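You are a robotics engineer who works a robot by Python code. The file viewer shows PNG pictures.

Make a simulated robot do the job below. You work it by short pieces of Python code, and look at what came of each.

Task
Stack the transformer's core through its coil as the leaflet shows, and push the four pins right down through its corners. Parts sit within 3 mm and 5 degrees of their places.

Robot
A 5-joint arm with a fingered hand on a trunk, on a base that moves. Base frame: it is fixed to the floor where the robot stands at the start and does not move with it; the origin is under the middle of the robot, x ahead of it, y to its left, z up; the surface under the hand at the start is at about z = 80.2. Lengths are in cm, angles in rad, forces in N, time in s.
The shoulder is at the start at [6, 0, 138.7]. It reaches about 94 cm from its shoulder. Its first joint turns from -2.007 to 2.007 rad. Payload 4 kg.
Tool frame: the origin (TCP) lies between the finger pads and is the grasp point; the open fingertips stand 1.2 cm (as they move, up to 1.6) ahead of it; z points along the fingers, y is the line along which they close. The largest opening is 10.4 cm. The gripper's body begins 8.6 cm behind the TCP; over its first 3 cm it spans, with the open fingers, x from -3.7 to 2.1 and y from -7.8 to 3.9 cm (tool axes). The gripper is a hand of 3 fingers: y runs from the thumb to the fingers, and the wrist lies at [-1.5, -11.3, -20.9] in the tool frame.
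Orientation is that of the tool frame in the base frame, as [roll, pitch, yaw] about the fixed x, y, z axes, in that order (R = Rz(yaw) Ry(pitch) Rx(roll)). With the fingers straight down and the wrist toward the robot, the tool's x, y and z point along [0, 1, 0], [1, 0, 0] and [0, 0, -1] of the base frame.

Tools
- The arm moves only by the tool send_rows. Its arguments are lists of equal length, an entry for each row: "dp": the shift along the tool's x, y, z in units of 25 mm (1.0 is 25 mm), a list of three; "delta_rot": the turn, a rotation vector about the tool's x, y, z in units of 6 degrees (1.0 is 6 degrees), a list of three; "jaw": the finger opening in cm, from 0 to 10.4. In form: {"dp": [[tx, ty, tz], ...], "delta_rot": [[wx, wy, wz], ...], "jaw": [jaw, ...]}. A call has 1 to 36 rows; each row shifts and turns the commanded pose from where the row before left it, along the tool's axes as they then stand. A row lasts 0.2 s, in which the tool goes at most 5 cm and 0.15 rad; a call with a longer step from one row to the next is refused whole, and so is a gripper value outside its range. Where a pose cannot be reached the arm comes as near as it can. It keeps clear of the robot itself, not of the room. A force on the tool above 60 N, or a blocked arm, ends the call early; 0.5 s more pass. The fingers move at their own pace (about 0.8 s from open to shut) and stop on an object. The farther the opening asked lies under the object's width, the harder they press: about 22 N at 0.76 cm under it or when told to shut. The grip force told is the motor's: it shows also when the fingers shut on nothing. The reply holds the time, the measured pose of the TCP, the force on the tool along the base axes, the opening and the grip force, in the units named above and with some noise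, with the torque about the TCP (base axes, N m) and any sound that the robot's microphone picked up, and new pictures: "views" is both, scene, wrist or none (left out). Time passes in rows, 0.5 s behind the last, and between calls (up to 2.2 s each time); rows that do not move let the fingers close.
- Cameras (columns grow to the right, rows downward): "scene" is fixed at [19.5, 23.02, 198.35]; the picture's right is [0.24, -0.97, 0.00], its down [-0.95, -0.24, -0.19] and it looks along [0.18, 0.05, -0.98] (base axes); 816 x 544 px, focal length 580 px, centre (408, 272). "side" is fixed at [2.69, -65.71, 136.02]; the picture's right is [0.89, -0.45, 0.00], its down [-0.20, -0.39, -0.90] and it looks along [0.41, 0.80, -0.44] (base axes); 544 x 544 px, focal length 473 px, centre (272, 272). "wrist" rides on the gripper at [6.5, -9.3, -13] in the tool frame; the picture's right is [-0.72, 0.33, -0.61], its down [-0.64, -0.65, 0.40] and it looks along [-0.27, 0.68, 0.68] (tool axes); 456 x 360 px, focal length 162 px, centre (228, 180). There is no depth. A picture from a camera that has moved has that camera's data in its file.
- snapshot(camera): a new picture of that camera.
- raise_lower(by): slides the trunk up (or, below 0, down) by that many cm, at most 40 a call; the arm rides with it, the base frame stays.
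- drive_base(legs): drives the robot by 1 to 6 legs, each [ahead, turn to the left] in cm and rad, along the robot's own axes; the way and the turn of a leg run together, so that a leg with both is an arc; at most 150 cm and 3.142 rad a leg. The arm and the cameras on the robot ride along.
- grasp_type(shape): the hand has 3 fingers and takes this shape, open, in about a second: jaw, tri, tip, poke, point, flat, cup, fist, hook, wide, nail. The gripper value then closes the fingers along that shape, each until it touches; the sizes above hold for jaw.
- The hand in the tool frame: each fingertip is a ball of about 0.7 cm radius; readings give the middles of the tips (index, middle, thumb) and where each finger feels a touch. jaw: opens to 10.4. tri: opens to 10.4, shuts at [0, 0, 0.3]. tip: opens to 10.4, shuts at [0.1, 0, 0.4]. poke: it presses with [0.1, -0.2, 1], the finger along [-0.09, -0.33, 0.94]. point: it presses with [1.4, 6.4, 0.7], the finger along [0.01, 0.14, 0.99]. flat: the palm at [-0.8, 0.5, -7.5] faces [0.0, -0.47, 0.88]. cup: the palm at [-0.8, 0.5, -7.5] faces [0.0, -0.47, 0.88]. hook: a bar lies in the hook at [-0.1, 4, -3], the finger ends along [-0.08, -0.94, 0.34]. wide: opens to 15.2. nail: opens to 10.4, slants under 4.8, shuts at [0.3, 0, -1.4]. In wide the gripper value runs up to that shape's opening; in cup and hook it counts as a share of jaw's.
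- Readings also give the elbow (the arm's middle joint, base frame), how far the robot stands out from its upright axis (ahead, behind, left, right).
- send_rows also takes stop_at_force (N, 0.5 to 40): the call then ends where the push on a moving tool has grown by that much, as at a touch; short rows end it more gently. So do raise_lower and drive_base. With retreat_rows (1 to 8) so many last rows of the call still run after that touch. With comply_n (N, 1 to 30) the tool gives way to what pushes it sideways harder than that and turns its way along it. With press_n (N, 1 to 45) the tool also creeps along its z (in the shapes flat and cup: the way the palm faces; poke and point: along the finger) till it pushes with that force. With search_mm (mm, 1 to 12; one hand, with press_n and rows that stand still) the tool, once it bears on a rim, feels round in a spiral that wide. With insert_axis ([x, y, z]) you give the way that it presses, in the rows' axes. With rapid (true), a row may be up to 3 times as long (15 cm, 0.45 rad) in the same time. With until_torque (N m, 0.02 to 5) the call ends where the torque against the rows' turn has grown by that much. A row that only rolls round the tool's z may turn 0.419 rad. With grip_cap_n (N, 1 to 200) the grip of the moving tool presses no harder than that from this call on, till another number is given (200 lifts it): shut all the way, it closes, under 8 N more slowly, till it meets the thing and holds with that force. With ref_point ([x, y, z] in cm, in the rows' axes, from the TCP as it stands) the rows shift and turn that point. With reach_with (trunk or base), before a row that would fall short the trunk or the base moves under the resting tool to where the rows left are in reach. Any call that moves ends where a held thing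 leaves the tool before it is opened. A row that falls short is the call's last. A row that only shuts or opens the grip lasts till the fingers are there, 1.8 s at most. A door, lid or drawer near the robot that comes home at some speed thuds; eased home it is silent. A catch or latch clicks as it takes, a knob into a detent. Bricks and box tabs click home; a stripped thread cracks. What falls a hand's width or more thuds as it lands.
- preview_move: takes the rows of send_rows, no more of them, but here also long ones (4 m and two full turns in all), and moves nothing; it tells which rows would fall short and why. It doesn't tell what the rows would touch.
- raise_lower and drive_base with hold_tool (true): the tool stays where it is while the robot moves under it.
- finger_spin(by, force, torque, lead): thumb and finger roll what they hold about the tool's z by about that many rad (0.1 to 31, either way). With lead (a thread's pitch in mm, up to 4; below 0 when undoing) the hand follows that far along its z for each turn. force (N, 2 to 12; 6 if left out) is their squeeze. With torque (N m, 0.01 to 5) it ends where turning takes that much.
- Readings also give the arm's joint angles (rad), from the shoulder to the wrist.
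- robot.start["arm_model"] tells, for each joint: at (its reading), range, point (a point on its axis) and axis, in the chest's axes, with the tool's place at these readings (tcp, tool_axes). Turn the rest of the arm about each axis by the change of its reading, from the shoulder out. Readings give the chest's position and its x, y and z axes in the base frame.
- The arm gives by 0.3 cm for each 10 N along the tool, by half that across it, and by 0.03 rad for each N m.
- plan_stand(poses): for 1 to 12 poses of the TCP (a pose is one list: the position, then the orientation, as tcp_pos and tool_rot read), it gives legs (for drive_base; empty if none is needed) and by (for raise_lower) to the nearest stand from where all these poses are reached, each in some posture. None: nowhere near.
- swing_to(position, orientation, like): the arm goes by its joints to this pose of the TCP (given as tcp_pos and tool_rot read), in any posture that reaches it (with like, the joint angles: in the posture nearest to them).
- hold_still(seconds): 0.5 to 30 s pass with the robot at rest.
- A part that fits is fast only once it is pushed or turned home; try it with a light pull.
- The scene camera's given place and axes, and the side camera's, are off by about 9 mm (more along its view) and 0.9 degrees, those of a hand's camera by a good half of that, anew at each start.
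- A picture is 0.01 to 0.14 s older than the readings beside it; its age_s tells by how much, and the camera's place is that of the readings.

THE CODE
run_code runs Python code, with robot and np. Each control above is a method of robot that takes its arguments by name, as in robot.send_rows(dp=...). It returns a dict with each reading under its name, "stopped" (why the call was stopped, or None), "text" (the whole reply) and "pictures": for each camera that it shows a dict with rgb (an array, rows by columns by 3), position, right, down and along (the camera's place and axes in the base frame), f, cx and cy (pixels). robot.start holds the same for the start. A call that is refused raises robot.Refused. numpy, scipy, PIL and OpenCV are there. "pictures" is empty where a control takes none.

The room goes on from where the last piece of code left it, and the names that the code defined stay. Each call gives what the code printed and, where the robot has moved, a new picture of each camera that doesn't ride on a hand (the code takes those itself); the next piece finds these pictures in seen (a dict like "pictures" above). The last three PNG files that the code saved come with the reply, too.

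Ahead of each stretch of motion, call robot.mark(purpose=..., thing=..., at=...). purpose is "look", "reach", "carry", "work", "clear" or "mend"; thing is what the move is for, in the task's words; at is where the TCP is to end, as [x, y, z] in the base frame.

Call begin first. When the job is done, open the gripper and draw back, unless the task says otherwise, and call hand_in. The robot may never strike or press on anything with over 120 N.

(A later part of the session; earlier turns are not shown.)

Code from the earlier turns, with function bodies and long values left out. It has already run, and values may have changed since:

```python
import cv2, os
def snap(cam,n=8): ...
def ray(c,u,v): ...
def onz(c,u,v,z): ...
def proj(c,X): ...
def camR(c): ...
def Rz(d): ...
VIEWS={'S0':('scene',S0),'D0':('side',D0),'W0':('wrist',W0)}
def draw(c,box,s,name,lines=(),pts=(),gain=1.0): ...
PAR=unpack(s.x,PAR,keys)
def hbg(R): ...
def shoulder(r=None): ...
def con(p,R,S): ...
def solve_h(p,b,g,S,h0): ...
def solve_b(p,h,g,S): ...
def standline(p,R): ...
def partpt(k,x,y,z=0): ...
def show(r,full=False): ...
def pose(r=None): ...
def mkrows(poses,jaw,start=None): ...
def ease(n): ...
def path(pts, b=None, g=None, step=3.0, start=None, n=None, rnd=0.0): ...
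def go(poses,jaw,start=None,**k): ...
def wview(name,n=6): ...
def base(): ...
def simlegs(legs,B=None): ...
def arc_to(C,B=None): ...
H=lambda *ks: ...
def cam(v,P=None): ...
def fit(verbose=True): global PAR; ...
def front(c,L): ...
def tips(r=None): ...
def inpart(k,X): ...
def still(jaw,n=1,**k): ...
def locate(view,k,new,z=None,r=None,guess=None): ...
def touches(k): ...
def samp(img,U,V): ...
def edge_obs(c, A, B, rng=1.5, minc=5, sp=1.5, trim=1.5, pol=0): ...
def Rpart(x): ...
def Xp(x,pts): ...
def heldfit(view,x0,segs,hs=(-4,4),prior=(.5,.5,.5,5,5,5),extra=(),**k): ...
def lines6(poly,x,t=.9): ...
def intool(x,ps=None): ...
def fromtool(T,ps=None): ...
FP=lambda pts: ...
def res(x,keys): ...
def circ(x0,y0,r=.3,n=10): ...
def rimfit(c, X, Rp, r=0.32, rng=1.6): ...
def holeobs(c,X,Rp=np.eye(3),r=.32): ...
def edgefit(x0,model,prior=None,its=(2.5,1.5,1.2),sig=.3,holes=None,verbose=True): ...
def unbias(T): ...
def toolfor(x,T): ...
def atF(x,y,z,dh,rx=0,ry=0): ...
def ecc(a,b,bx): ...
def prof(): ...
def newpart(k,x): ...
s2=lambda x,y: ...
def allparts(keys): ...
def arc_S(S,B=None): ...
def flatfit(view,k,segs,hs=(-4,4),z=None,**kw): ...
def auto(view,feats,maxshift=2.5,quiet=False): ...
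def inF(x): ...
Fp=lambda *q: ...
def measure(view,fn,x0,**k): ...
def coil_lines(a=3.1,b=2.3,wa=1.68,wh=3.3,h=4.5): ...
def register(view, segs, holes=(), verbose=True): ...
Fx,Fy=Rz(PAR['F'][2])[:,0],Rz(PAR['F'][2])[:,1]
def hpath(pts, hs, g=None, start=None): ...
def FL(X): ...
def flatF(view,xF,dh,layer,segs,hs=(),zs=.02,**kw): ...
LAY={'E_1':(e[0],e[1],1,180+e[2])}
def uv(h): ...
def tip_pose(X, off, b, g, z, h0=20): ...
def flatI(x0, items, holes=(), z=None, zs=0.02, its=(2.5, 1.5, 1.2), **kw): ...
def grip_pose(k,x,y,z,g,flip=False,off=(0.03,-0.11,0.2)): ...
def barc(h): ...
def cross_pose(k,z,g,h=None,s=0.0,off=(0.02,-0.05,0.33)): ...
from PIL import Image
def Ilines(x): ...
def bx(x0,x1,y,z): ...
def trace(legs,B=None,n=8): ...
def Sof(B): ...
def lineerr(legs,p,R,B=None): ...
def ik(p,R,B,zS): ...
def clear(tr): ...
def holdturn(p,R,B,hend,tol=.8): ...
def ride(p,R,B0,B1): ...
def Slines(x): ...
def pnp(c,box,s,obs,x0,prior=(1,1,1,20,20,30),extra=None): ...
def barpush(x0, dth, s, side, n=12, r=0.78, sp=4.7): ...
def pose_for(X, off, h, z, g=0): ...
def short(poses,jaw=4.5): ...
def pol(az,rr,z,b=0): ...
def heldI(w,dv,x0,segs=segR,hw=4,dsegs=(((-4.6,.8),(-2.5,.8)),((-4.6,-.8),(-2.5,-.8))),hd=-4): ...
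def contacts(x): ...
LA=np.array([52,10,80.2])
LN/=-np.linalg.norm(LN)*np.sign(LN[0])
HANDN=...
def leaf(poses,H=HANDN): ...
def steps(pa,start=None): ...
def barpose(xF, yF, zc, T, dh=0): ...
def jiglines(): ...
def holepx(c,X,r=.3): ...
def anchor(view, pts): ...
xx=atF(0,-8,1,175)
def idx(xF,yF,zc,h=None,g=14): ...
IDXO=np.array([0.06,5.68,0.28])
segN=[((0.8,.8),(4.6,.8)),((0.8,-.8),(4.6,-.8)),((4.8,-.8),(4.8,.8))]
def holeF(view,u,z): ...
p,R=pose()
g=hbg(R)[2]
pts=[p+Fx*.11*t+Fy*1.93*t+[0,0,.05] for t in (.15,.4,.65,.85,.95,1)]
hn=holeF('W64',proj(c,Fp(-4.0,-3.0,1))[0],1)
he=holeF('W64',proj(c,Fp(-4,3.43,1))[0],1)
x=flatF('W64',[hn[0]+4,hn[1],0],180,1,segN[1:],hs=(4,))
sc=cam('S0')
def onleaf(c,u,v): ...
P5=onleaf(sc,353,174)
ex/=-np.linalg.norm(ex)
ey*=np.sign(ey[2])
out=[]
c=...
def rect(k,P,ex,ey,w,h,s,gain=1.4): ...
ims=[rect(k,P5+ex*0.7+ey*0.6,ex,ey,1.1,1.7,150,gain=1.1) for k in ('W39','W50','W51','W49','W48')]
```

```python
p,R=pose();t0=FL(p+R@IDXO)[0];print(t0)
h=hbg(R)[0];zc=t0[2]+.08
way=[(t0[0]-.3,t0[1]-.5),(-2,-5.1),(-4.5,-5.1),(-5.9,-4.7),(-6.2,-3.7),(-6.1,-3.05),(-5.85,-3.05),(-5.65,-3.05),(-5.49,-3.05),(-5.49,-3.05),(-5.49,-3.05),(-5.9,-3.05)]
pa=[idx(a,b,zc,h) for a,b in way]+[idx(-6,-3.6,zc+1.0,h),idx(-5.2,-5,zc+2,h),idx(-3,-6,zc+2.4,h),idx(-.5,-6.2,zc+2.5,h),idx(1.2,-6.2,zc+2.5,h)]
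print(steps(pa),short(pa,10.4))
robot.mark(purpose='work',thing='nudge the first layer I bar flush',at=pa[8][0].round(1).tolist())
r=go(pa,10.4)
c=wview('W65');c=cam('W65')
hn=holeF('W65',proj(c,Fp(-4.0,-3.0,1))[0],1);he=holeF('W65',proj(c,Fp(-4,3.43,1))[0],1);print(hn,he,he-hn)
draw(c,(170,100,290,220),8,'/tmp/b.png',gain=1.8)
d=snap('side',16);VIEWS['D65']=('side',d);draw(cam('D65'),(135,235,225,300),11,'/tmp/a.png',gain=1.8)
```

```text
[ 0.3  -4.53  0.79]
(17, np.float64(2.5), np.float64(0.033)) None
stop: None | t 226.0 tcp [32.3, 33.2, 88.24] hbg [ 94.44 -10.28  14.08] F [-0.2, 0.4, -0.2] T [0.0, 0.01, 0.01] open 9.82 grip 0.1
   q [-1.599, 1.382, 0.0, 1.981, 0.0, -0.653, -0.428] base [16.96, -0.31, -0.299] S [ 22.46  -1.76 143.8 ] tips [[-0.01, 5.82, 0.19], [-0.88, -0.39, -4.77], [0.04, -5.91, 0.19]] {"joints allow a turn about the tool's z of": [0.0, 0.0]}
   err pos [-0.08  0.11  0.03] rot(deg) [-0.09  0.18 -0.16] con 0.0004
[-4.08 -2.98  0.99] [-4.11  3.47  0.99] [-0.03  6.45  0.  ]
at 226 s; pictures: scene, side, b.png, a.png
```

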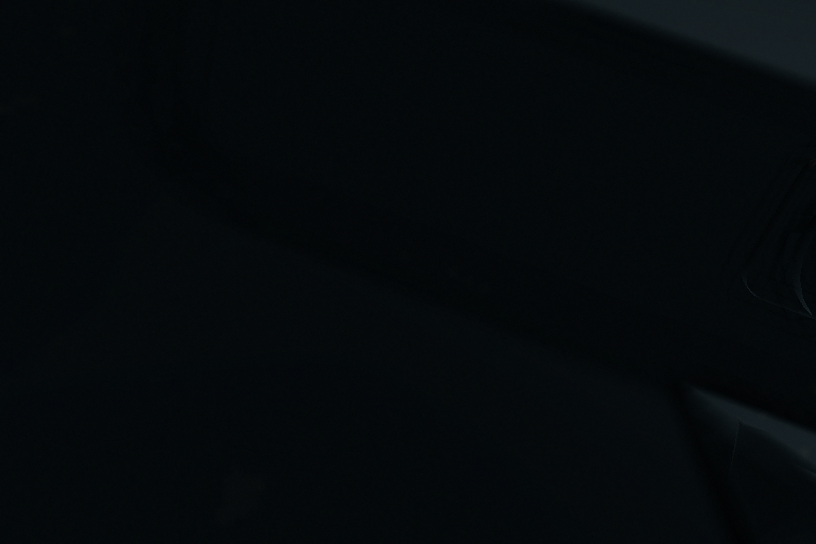

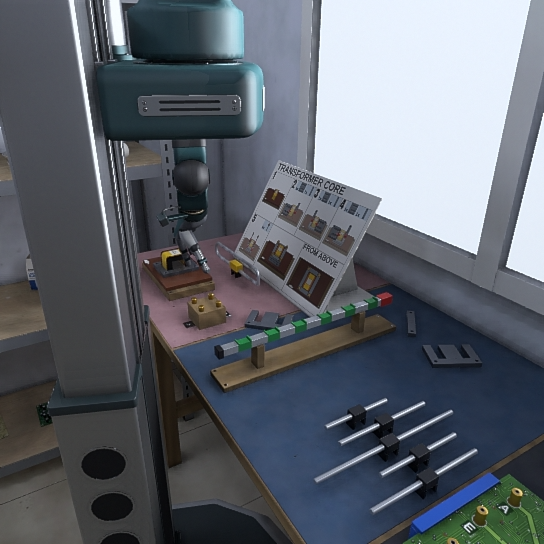

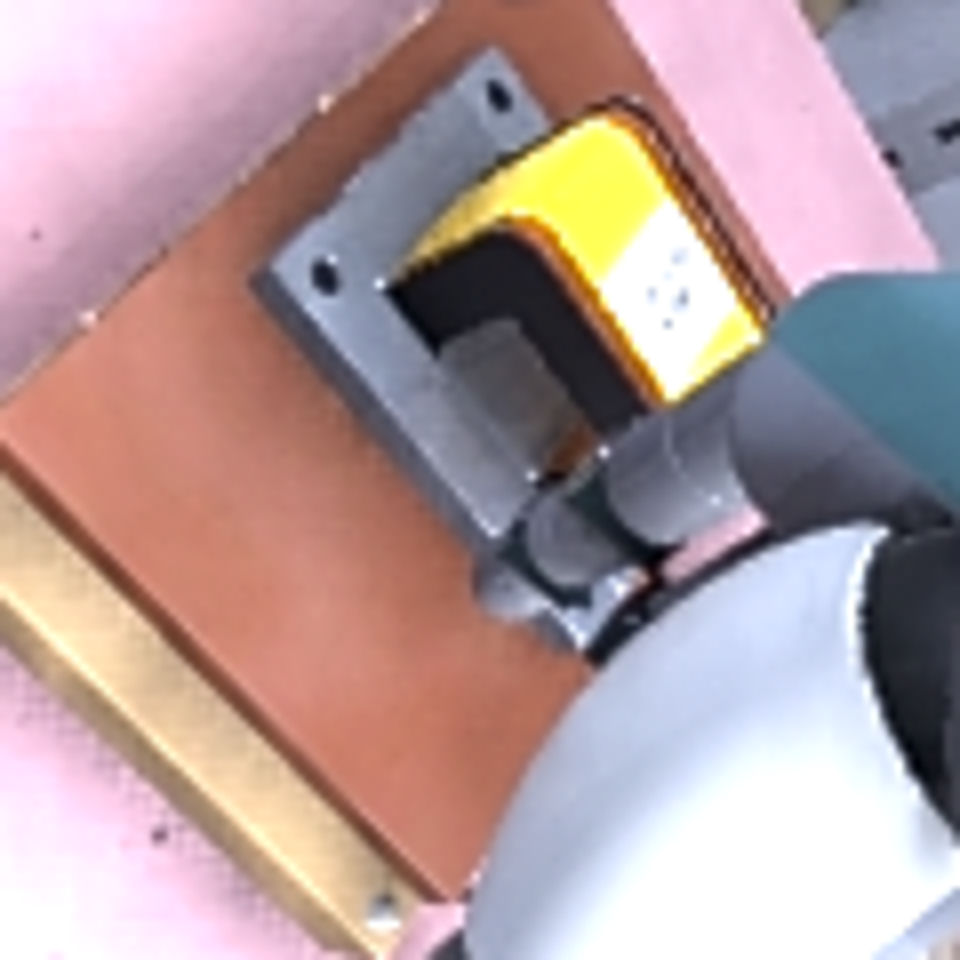

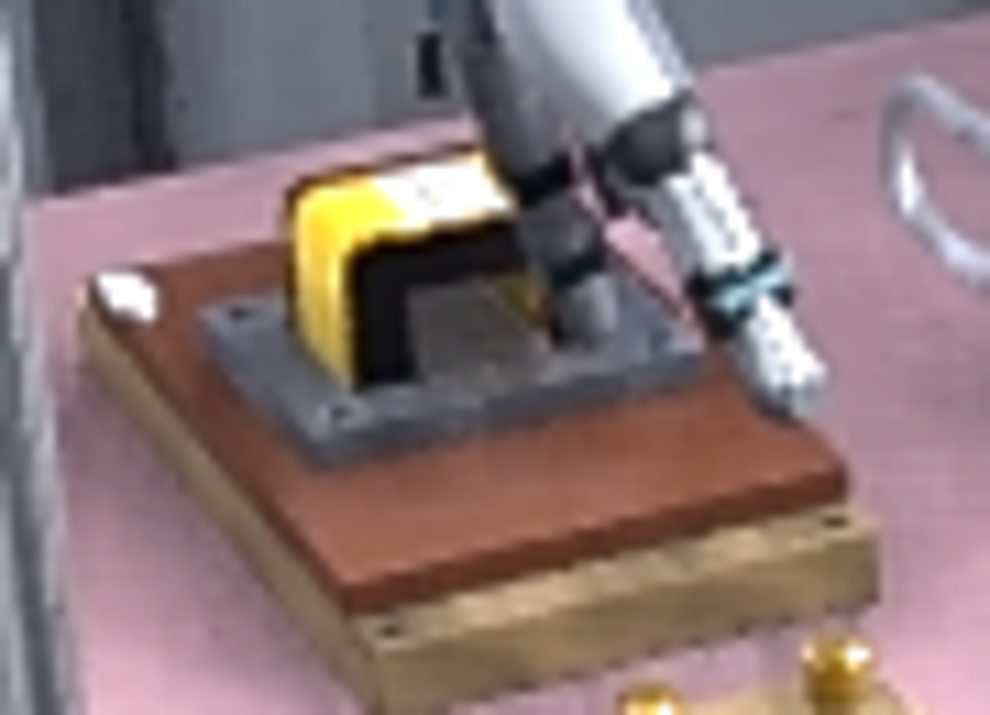

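```python
LAY['I_1']=(0.02,-3.23,0.6)
THN=np.array([0.12,-3.02,-1.47])
tp,xf=barpush(PAR['I2'],52,-3.7,+1,n=12);print(np.round(tp,1).tolist(),xf)
n0=Rz(PAR['I2'][2])[:2,1]
ps,Rs=pose_for(tp[0]+0.35*n0,THN,5,81.15);print(ps,hbg(Rs))
robot.mark(purpose='reach',thing='far I bar, for the second layer',at=ps.round(1).tolist())
pa=path([(38,29.5,89.5),(45,22,89.8),(50,10,90),(56,0,90),(65,-2,89),ps+[0,0,6],ps+[0,0,3.2]],b=hbg(Rs)[1],g=0,step=3.2,rnd=6)
print(steps(pa),short(pa),leaf(pa));print([q.round(1).tolist() for q,_ in pa])
assert short(pa) is None and leaf(pa)>2.5
r=go(pa,4.5)
c=wview('W66');c=cam('W66');d=snap('side');VIEWS['D66']=('side',d)
xx=np.array([*PAR['I2'][:2],81.2,PAR['I2'][2],0,0])
board=[np.array([[40,-2.2,81.3],[65.9,-.4,81.3],[65.5,5,81.3]])]
draw(c,(90,90,310,310),4.5,'/tmp/a.png',lines=Ilines(xx)[:1]+board,pts=list(tips()),gain=1.5)
draw(cam('D66'),(350,260,470,370),8,'/tmp/b.png',lines=Ilines(xx)[:1]+board,pts=list(tips()),gain=1.6)
```

```text
[[66.4, -1.9], [66.8, -2.4], [67.3, -2.9], [67.8, -3.3], [68.3, -3.7], [68.8, -4.1], [69.4, -4.4], [70.0, -4.7], [70.6, -4.9], [71.2, -5.1], [71.9, -5.2], [72.5, -5.3], [73.2, -5.3]] [ 73.92  -1.37 102.53]
[69.19 -1.67 79.69] [ 5.   -4.66 -0.  ]
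(19, np.float64(4.12), np.float64(0.157)) None 2.6
[[33.5, 32.5, 88.5], [35.1, 31.4, 88.8], [37.1, 30.0, 89.2], [39.2, 28.1, 89.5], [41.5, 25.7, 89.7], [43.9, 23.1, 89.8], [45.8, 19.8, 89.8], [47.4, 16.2, 89.9], [49.0, 12.4, 90.0], [50.8, 8.7, 90.0], [52.9, 5.2, 90.0], [55.0, 1.9, 90.0], [57.8, -0.2, 89.8], [61.2, -1.2, 89.4], [64.3, -1.7, 88.7], [66.7, -1.8, 87.5], [68.2, -1.7, 85.8], [68.9, -1.7, 84.2], [69.2, -1.7, 82.9]]
Traceback (most recent call last):
  File "code116", line 11, in <module>
    r=go(pa,4.5)
  File "code9", line 28, in go
    r=show(robot.send_rows(**mkrows(poses,jaw,start),**k));p,R=pose(r);q,Q=poses[-1]
           ~~~~~~~~~~~~~~~^^^^^^^^^^^^^^^^^^^^^^^^^^^^^^^
Refused: row 9 steps farther than a row can; nothing moved
at 226 s; pictures: scene, side
```

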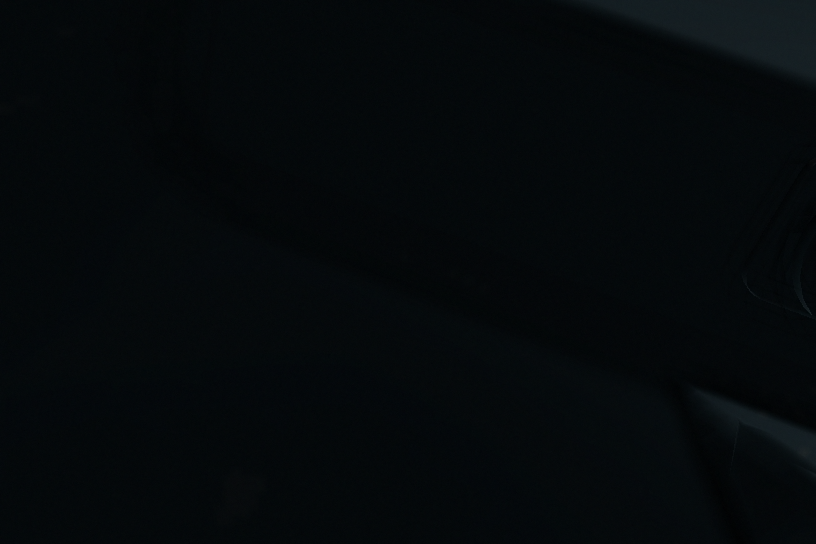

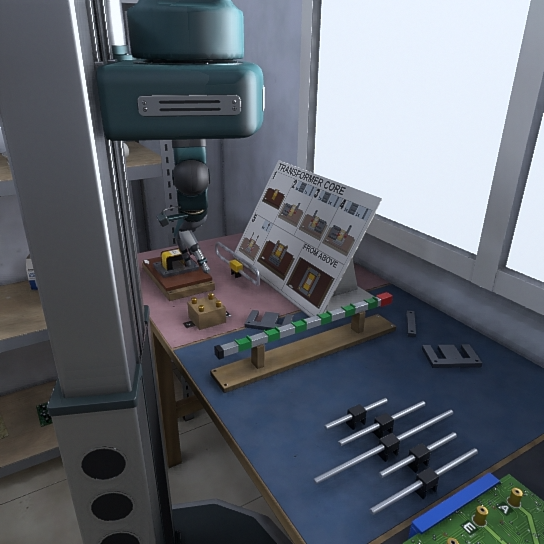

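```python
pa=path([(38,29,89.8),(44.3,21,90),(49,9,90.2),(56,-0.5,90.2),(65,-2.2,89.2),ps+[0,0,6],ps+[0,0,3.2]],b=hbg(Rs)[1],g=0,step=2.7,rnd=6)
print(steps(pa),short(pa),leaf(pa))
assert short(pa) is None and leaf(pa)>2.5
r=go(pa,4.5)
c=wview('W66');c=cam('W66');d=snap('side');VIEWS['D66']=('side',d)
xx=np.array([*PAR['I2'][:2],81.2,PAR['I2'][2],0,0])
board=[np.array([[40,-2.2,81.3],[65.9,-.4,81.3],[65.5,5,81.3]])]
draw(c,(90,90,310,310),4.5,'/tmp/a.png',lines=Ilines(xx)[:1]+board,pts=list(tips()),gain=1.5)
draw(cam('D66'),(350,260,470,370),8,'/tmp/b.png',lines=Ilines(xx)[:1]+board,pts=list(tips()),gain=1.6)
```

```text
(23, np.float64(3.41), np.float64(0.134)) None 2.3
Traceback (most recent call last):
  File "code117", line 4, in <module>
    assert short(pa) is None and leaf(pa)>2.5
           ^^^^^^^^^^^^^^^^^^^^^^^^^^^^^^^^^^
AssertionError
at 226 s; pictures: scene, side
```

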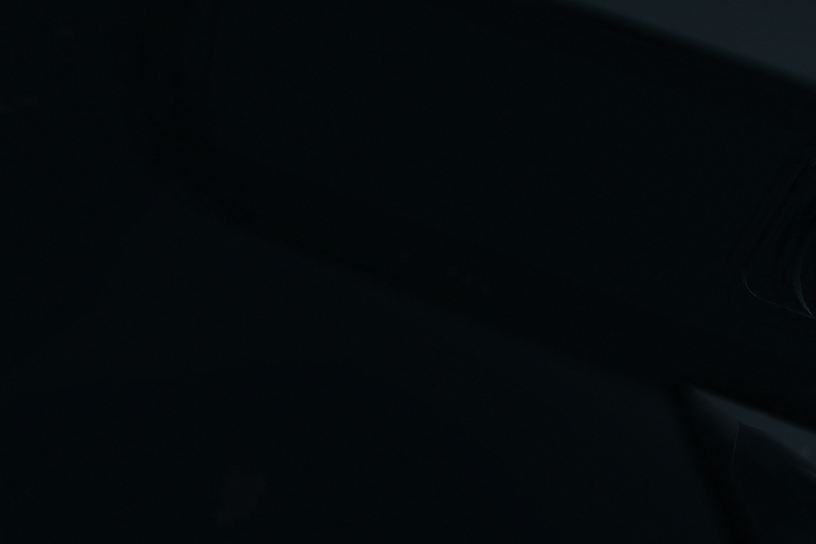

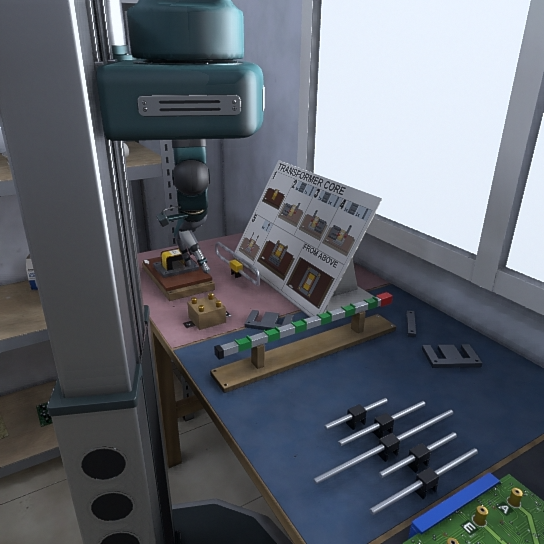

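```python
Lx=np.array([49,51.6,80.2])-LA;Lw=np.linalg.norm(Lx);Lx/=Lw;Ly=np.cross(LN,Lx);Ly*=np.sign(Ly[2])
def leaf(poses,H=HANDN,v=False):
    m=99
    for i,(p,R) in enumerate(poses):
        P=p+H@R.T-LA;a=P@Lx;b=P@Ly;n=P@LN
        dd=np.sqrt(np.clip(-a,0,None)**2+np.clip(a-Lw-.5,0,None)**2+np.clip(b-30.5,0,None)**2+np.where(n>0,n,0)**2)
        if dd.min()<m: m=dd.min();w=(i,H[dd.argmin()].tolist())
    return (round(m,1),w) if v else round(m,1)
HOPEN=np.array([[0,6,-1.5],[0,6.8,-4],[-2,4,-3],[2.2,4,-9],[-3.7,4,-9],[0,-6.5,-.6],[8,-9.3,-12],[8,-8,-14]])
print(leaf(pa,HOPEN,True))
assert leaf(pa,HOPEN)>2.5
r=go(pa,4.5)
c=wview('W66');c=cam('W66');d=snap('side');VIEWS['D66']=('side',d)
xx=np.array([*PAR['I2'][:2],81.2,PAR['I2'][2],0,0])
board=[np.array([[40,-2.2,81.3],[65.9,-.4,81.3],[65.5,5,81.3]])]
draw(c,(90,90,310,310),4.5,'/tmp/a.png',lines=Ilines(xx)[:1]+board,pts=list(tips()),gain=1.5)
draw(cam('D66'),(350,260,470,370),8,'/tmp/b.png',lines=Ilines(xx)[:1]+board,pts=list(tips()),gain=1.6)
```

```text
(np.float64(2.4), (12, [0.0, 6.8, -4.0]))
Traceback (most recent call last):
  File "code118", line 12, in <module>
    assert leaf(pa,HOPEN)>2.5
           ^^^^^^^^^^^^^^^^^^
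AssertionError
at 226 s; pictures: none, as the robot has not moved
```

```python
pa=path([(38,29,89.8),(44,20.5,90.5),(48,8,90.8),(55,-1,90.5),(65,-2.4,89.2),ps+[0,0,6],ps+[0,0,3.2]],b=hbg(Rs)[1],g=0,step=2.7,rnd=6)
print(steps(pa),short(pa),leaf(pa,HOPEN,True))
assert short(pa) is None and leaf(pa,HOPEN)>2.8
r=go(pa,4.5)
c=wview('W66');c=cam('W66');d=snap('side');VIEWS['D66']=('side',d)
xx=np.array([*PAR['I2'][:2],81.2,PAR['I2'][2],0,0])
board=[np.array([[40,-2.2,81.3],[65.9,-.4,81.3],[65.5,5,81.3]])]
draw(c,(90,90,310,310),4.5,'/tmp/a.png',lines=Ilines(xx)[:1]+board,pts=list(tips()),gain=1.5)
draw(cam('D66'),(350,260,470,370),8,'/tmp/b.png',lines=Ilines(xx)[:1]+board,pts=list(tips()),gain=1.6)
```

```text
(23, np.float64(3.47), np.float64(0.141)) None (np.float64(3.8), (11, [0.0, 6.0, -1.5]))
stop: None | t 231.0 tcp [69.21, -1.82, 83.38] hbg [ 4.84 -4.87 -0.83] F [0.5, 0.2, 0.0] T [-0.02, -0.01, 0.01] open 4.39 grip 0.0
   q [-0.274, 1.581, 0.0, 1.634, 0.0, -0.737, -0.134] base [16.96, -0.32, -0.299] S [ 22.46  -1.78 143.81] tips [[0.07, 2.94, -1.39], [-0.88, -0.37, -4.67], [0.07, -2.99, -1.51]] {"joints allow a turn about the tool's z of": [0.0, 0.0]}
   err pos [ 0.02 -0.15  0.49] rot(deg) [-0.14 -0.85 -0.16] con -0.0026
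at 231 s; pictures: scene, side, a.png, b.png
```

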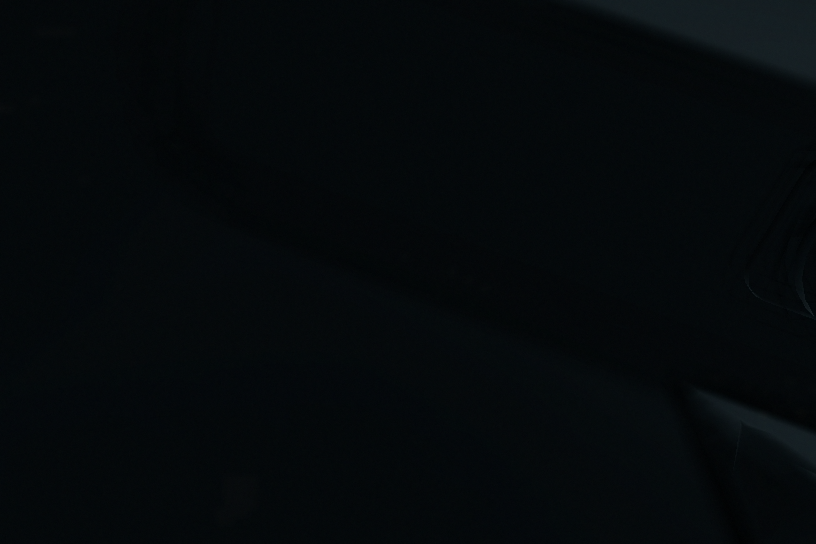

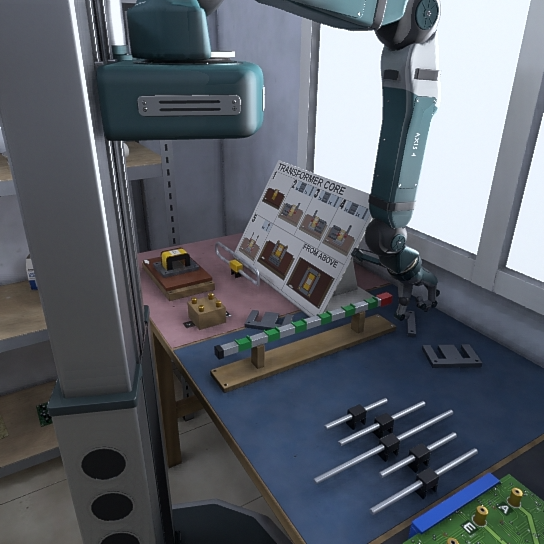

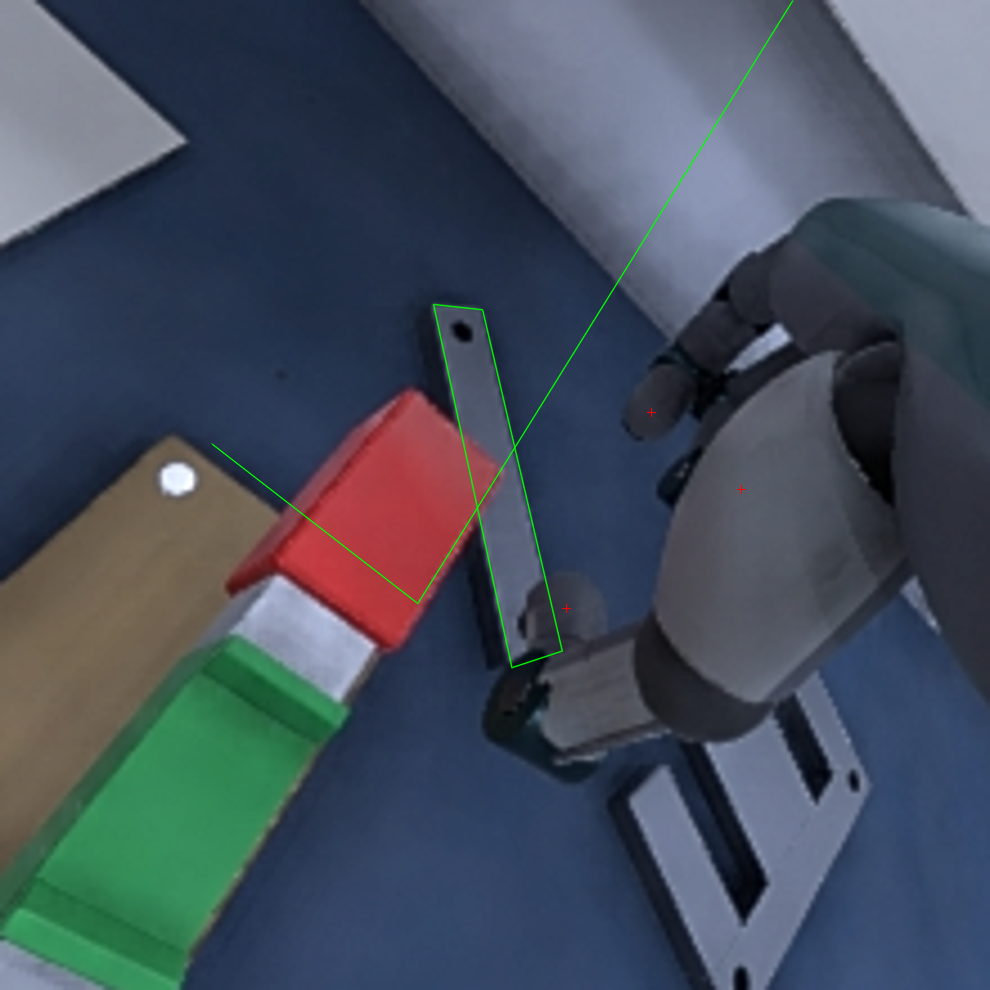

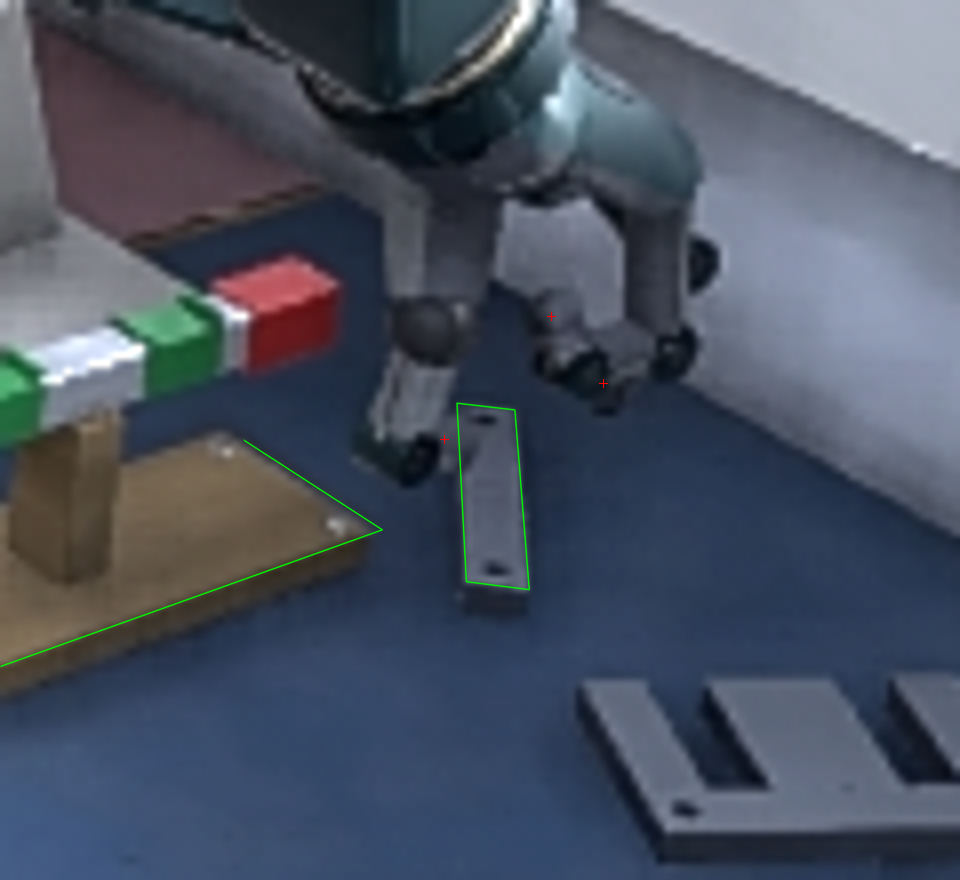

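```python
sd=cam('D66')
print('table back edge',[onz(c,90+u/4.5,90+v/4.5,80.2).round(1) for u,v in ((365,0),(520,175),(665,325))],[onz(sd,350+u/8,260+v/8,80.2).round(1) for u,v in ((700,395),(950,535))])
print('board corner',onz(sd,350+368/8,260+535/8,81.3),onz(c,90+175/4.5,90+435/4.5,81.3))
# sill: lower front edge seen by scene (S0) and side (D0)
s0=cam('S0');d0=cam('D0')
def planeline(c,u1,u2):
    n=np.cross(ray(c,*u1),ray(c,*u2));return n/np.linalg.norm(n),np.array(c['position'])
draw(d0,(380,200,544,380),5,'/tmp/a.png',lines=[np.array([[x-.085*y,y,z] for y in (-30,30)]) for x,z in ((82,80.2),(82,90),(82,100))],gain=1.2)
draw(s0,(480,60,720,200),4,'/tmp/b.png',lines=[np.array([[x-.085*y,y,z] for y in (-30,30)]) for x,z in ((82,80.2),(82,90),(82,100))],gain=1.2)
```

```text
table back edge [array([80.2, 12.6, 80.2]), array([80.5,  5.4, 80.2]), array([81.5, -2.3, 80.2])] [array([80.5,  2.7, 80.2]), array([81.1, -6.1, 80.2])]
board corner [65.38 -0.44 81.3 ] [65.15  5.56 81.3 ]
at 231 s; pictures: a.png, b.png
```

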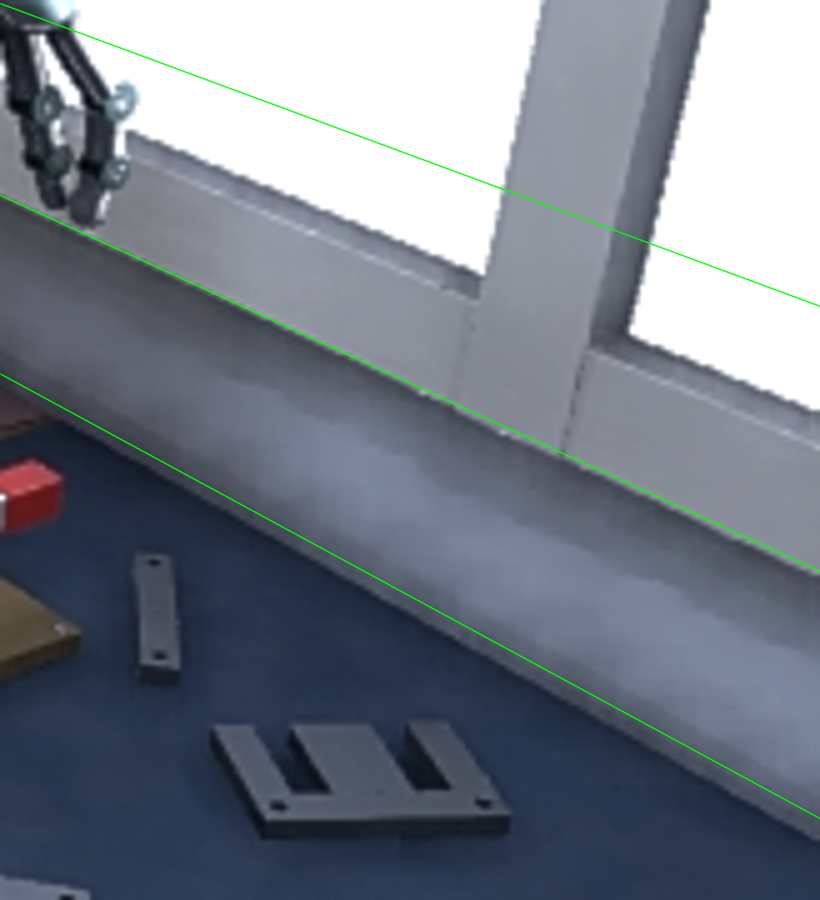

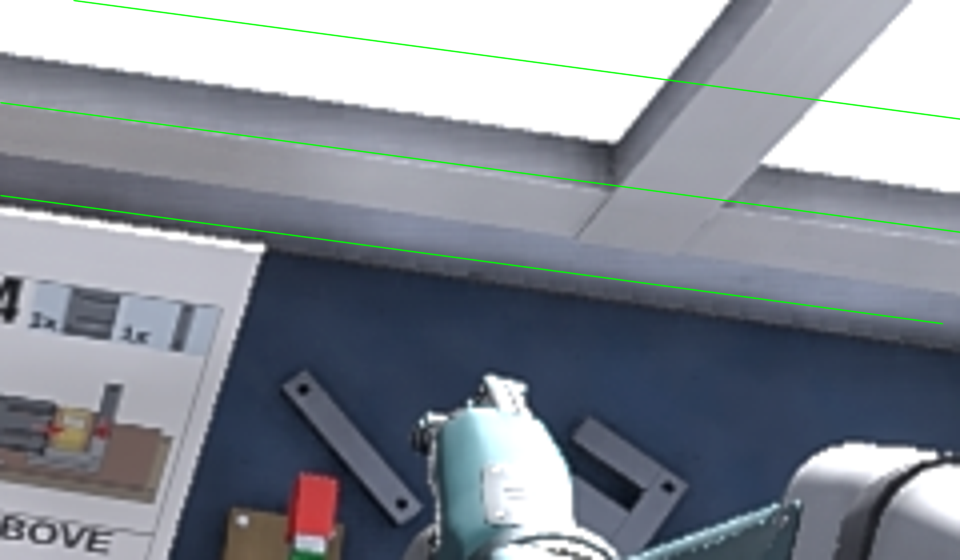

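```python
x=flatI(PAR['I2'],[('W66',(1.5,.8),(4.6,.8)),('W66',(-1,-.8),(4.6,-.8)),('W66',(4.8,-.8),(4.8,.8)),('D66',(-4.6,-.8),(4,-.8))],holes=[('W66',4),('D66',-4)])
PAR['I2b']=np.array(x)
tp,xf=barpush(x,32,-3.6,+1,n=8);n0=Rz(x[2])[:2,1];print(xf)
ps,Rs=pose_for(tp[0]+0.4*n0,THN,5,81.13);p,R=pose()
dn=[(p+(ps-p)*t,Rs) for t in (.1,.3,.55,.75,.9,1)]
dn=[(np.r_[ps[:2]*min(1,t*2.5)+p[:2]*(1-min(1,t*2.5)),q[2]],Rs) for (q,_),t in zip(dn,(.1,.3,.55,.75,.9,1))]
r=go(dn,4.5,stop_at_force=2.5)
print(inpart('I2b',tips()),touches('I2b'))
```

```text
fit [69.993, -0.016, 50.797, -0.018] +- [0.04 0.02 0.31 0.05]
 seg res [0.05, 0.05, -0.02, -0.18] [array([-0.04,  0.02]), array([ 0.04, -0.08])]
[72.29 -1.24 82.8 ]
stop: None | t 233.1 tcp [69.16, -1.51, 79.69] hbg [ 4.92 -4.41  0.21] F [0.2, 0.4, -0.3] T [0.0, 0.01, 0.0] open 4.39 grip 0.2
   q [-0.281, 1.686, 0.0, 1.499, 0.0, -0.689, -0.127] base [16.96, -0.32, -0.299] S [ 22.46  -1.78 143.8 ] tips [[0.07, 2.94, -1.39], [-0.88, -0.37, -4.67], [0.07, -2.99, -1.51]] {"joints allow a turn about the tool's z of": [0.0, 0.0]}
   err pos [-0.05  0.02  0.02] rot(deg) [ 0.08  0.21 -0.08] con 0.0003
[[ 0.49 -2.29 -0.14]
 [-2.3  -0.41  3.21]
 [-3.63  1.97 -0.  ]] []
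at 233 s; pictures: scene, side
```

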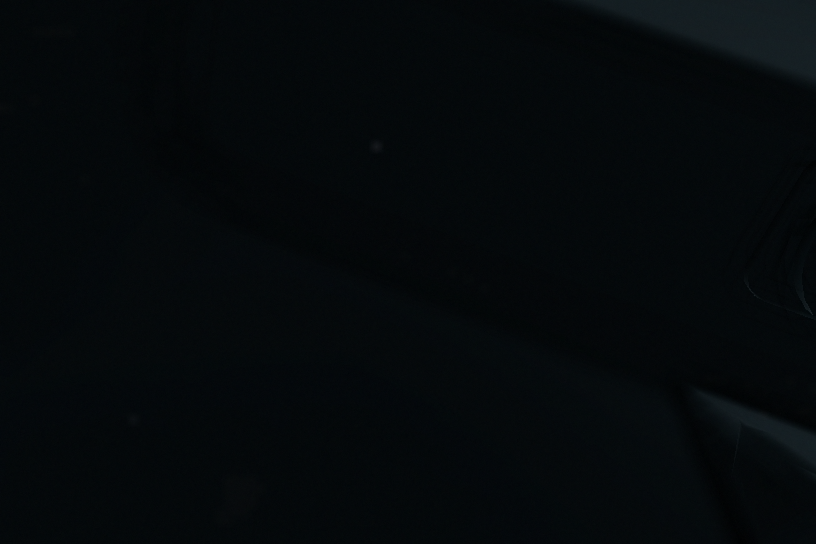

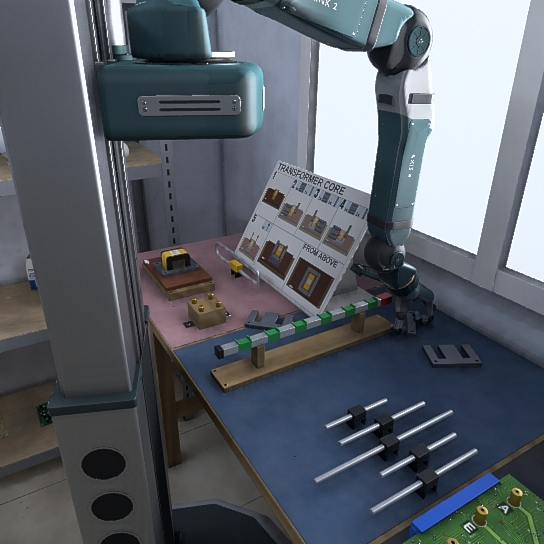

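```python
hs=np.linspace(4.5,-6,len(tp))
pa=[pose_for(t,THN,h,81.1) for t,h in zip(tp,hs)]
xe=barpush(PAR['I2b'],30,-3.6,+1)[1]
pe=pose_for(xe[:2],(0.22,-0.05,-1.45),-8,81.12)
p1=pa[-1][0];back=Rz(xe[2])[:,1]*0.8
pa+=hpath([p1+back,(p1+back)*.6+pe[0]*.4,(p1+back)*.2+pe[0]*.8,pe[0]],[-6.5,-7,-7.7,-8],g=0)
print(steps(pa),short(pa),pe[0],hbg(pe[1]))
robot.mark(purpose='work',thing='turn the far I bar square to the pinch',at=pe[0].round(1).tolist())
r=go(pa,[4.5]*(len(tp)+1)+[3.9,3.3,2.9])
c=wview('W67');c=cam('W67');d=snap('side');VIEWS['D67']=('side',d);sd=cam('D67')
xx=np.array([*xe[:2],81.2,xe[2],0,0])
draw(c,(160,130,280,250),8,'/tmp/a.png',lines=Ilines(xx)[:1],pts=list(tips()),gain=1.8)
draw(sd,(380,285,460,355),11,'/tmp/b.png',pts=list(tips()),lines=Ilines(xx)[:1],gain=1.8)
```

```text
(13, np.float64(1.45), np.float64(0.031)) None [72.16 -1.31 79.66] [-8.    4.74 -0.  ]
stop: None | t 236.2 tcp [72.16, -1.48, 79.59] hbg [-8.12  4.7   0.03] F [-0.1, 0.1, 0.2] T [0.01, -0.01, 0.01] open 3.08 grip 2.9
   q [-0.265, 1.703, 0.0, 1.407, 0.0, -0.62, 0.138] base [16.96, -0.32, -0.299] S [ 22.47  -1.78 143.8 ] tips [[0.11, 2.11, -1.4], [-0.89, -0.35, -4.61], [0.24, -2.32, -1.5]] {"joints allow a turn about the tool's z of": [0.0, 0.0]}
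   err pos [-0.   -0.17 -0.07] rot(deg) [-0.04  0.04 -0.12] con 0.0003
at 236 s; pictures: scene, side, a.png, b.png
```

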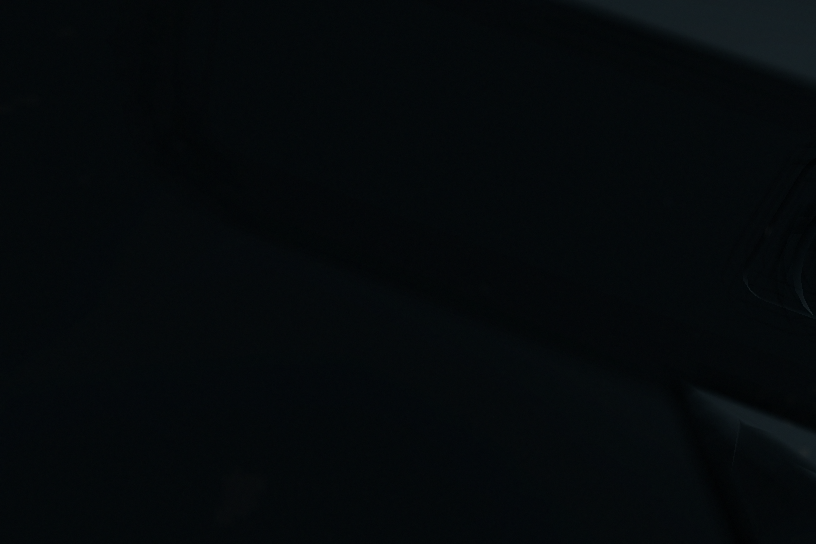

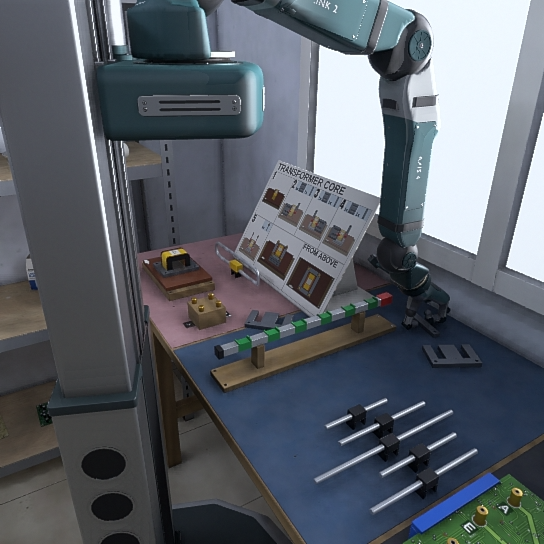

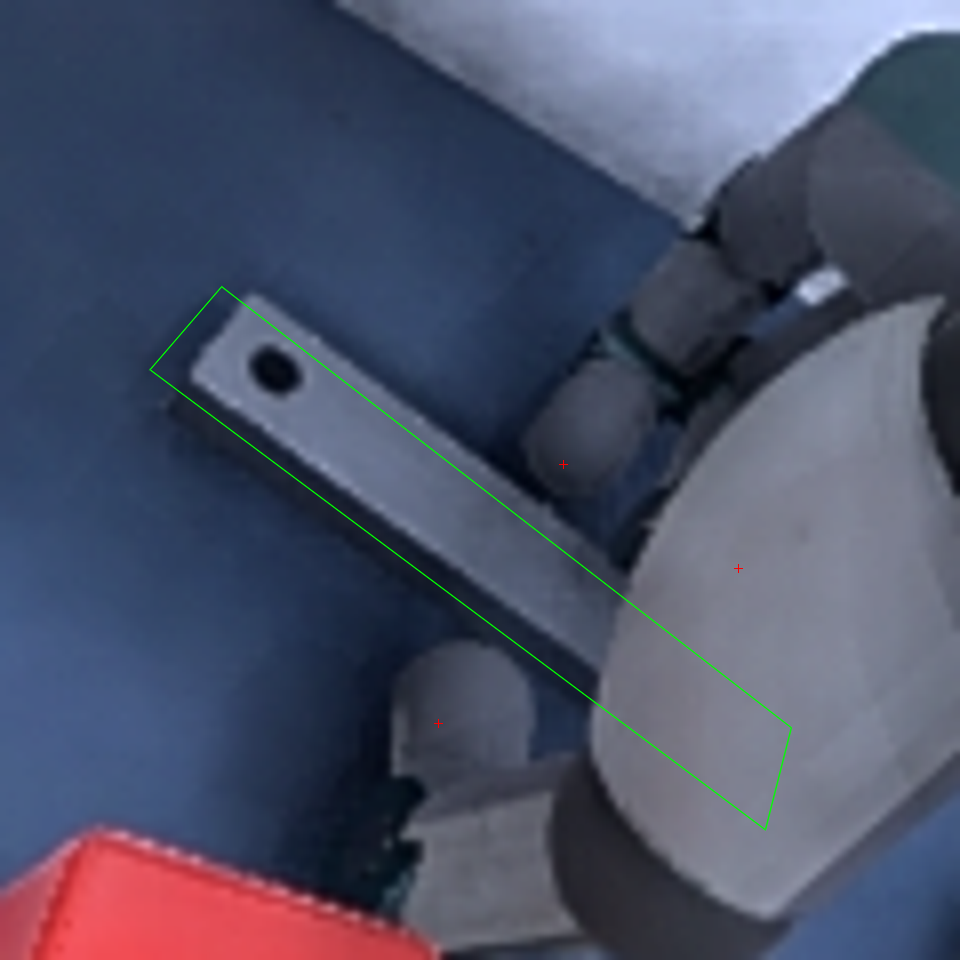

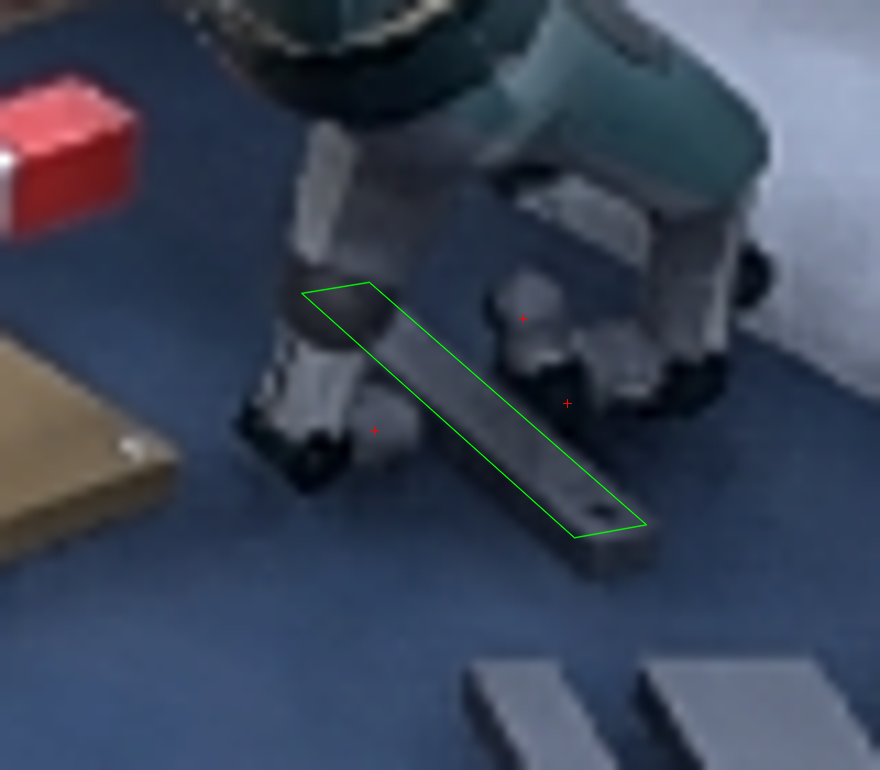

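```python
h1=onz(c,160+276/8,130+369/8,81.2);h2=onz(sd,380+603/11,285+510/11,81.2);print(h1,h2,np.linalg.norm(h1-h2))
m=(h1+h2)/2;yaw=np.degrees(np.arctan2(*(h1-h2)[[1,0]]))
x=flatI([h1[0]-4*np.cos(np.radians(yaw)),h1[1]-4*np.sin(np.radians(yaw)),yaw],[('W67',(-1,.8),(4.4,.8)),('W67',(1,-.8),(4.6,-.8)),('W67',(4.8,-.8),(4.8,.8))],holes=[('W67',4)],its=(1.5,1.2))
PAR['I2c']=np.array(x);print(inpart('I2c',tips()))
pe=pose_for(x[:2],(0.18,-0.12,-1.3),x[2]-90,80.9);print(pe[0],hbg(pe[1]))
```

```text
[73.02  2.38 81.2 ] [71.77 -5.31 81.2 ] 7.79225874788994
fit [72.438, -1.584, 82.253, 0.001] +- [0.03 0.01 0.4  0.02]
 seg res [0.07, -0.08, 0.05] [array([0.02, 0.04])]
[[ 0.05 -1.82 -0.21]
 [-1.2   0.65  2.91]
 [ 0.2   2.61 -0.1 ]]
[72.55 -1.68 79.59] [-7.75  4.27 -0.  ]
at 236 s; pictures: none, as the robot has not moved
```

```python
robot.mark(purpose='reach',thing='far I bar, for the second layer',at=pe[0].round(1).tolist())
r=go([pe,(pe[0]-[0,0,.04],pe[1])],2.55)
r=show(robot.send_rows(dp=[[0,0,0]]*3,delta_rot=[[0,0,0]]*3,jaw=[2.55]*3,press_n=3))
r=show(robot.send_rows(dp=[[0,0,0]]*2,delta_rot=[[0,0,0]]*2,jaw=[0,0],press_n=3,grip_cap_n=6))
print(inpart('I2c',tips()),touches('I2c'))
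c=wview('W68');c=cam('W68')
xx=np.array([*x[:2],81.2,x[2],0,0])
draw(c,(160,140,270,250),8,'/tmp/a.png',lines=Ilines(xx),pts=list(tips()),gain=1.7)
```

```text
stop: None | t 237.1 tcp [72.52, -1.49, 79.62] hbg [-7.63  4.3  -0.26] F [0.6, -0.3, -0.5] T [-0.01, 0.0, -0.02] open 2.52 grip 0.1
   q [-0.264, 1.705, 0.0, 1.395, 0.0, -0.613, 0.126] base [16.96, -0.32, -0.299] S [ 22.46  -1.77 143.8 ] tips [[0.26, 1.99, -1.28], [-0.97, -0.44, -4.71], [0.21, -2.18, -1.48]] {"joints allow a turn about the tool's z of": [0.0, 0.0]}
   err pos [-0.03  0.19  0.07] rot(deg) [-0.01 -0.26  0.12] con -0.0014
stop: None | t 238.1 tcp [72.66, -1.53, 79.46] hbg [-7.75  4.41 -0.38] F [-0.6, -0.6, 2.6] T [0.05, 0.01, -0.01] open 2.54 grip 0.0
   q [-0.264, 1.714, 0.0, 1.384, 0.0, -0.611, 0.126] base [16.96, -0.32, -0.299] S [ 22.44  -1.79 143.81] tips [[0.15, 1.92, -1.39], [-0.97, -0.44, -4.71], [0.16, -2.06, -1.54]] {'mean force': [0.06, -0.65, 1.41], 'touch': [[0.52, 1.71, -0.7], None, [-0.33, -2.29, -0.87]], "joints allow a turn about the tool's z of": [0.0, 0.0]}
stop: None | t 238.9 tcp [72.86, -1.54, 79.42] hbg [-7.7   4.35 -0.43] F [1.5, -1.2, 4.4] T [0.01, -0.02, -0.04] open 1.68 grip 0.1
   q [-0.264, 1.714, 0.0, 1.382, 0.0, -0.611, 0.126] base [16.96, -0.32, -0.299] S [ 22.45  -1.77 143.81] tips [[0.28, 1.13, -1.3], [-0.97, -0.44, -4.71], [0.31, -1.97, -1.62]] {'mean force': [0.43, -0.64, 2.86], 'touch': [[0.39, 1.18, -0.72], None, None], "joints allow a turn about the tool's z of": [0.0, 0.0]}
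[[ 0.28 -1.53 -0.46]
 [-1.23  0.06  2.84]
 [ 0.28  1.57 -0.16]] [array([ 0.44, -1.59, -1.03]), None, None]
at 239 s; pictures: scene, side, a.png
```

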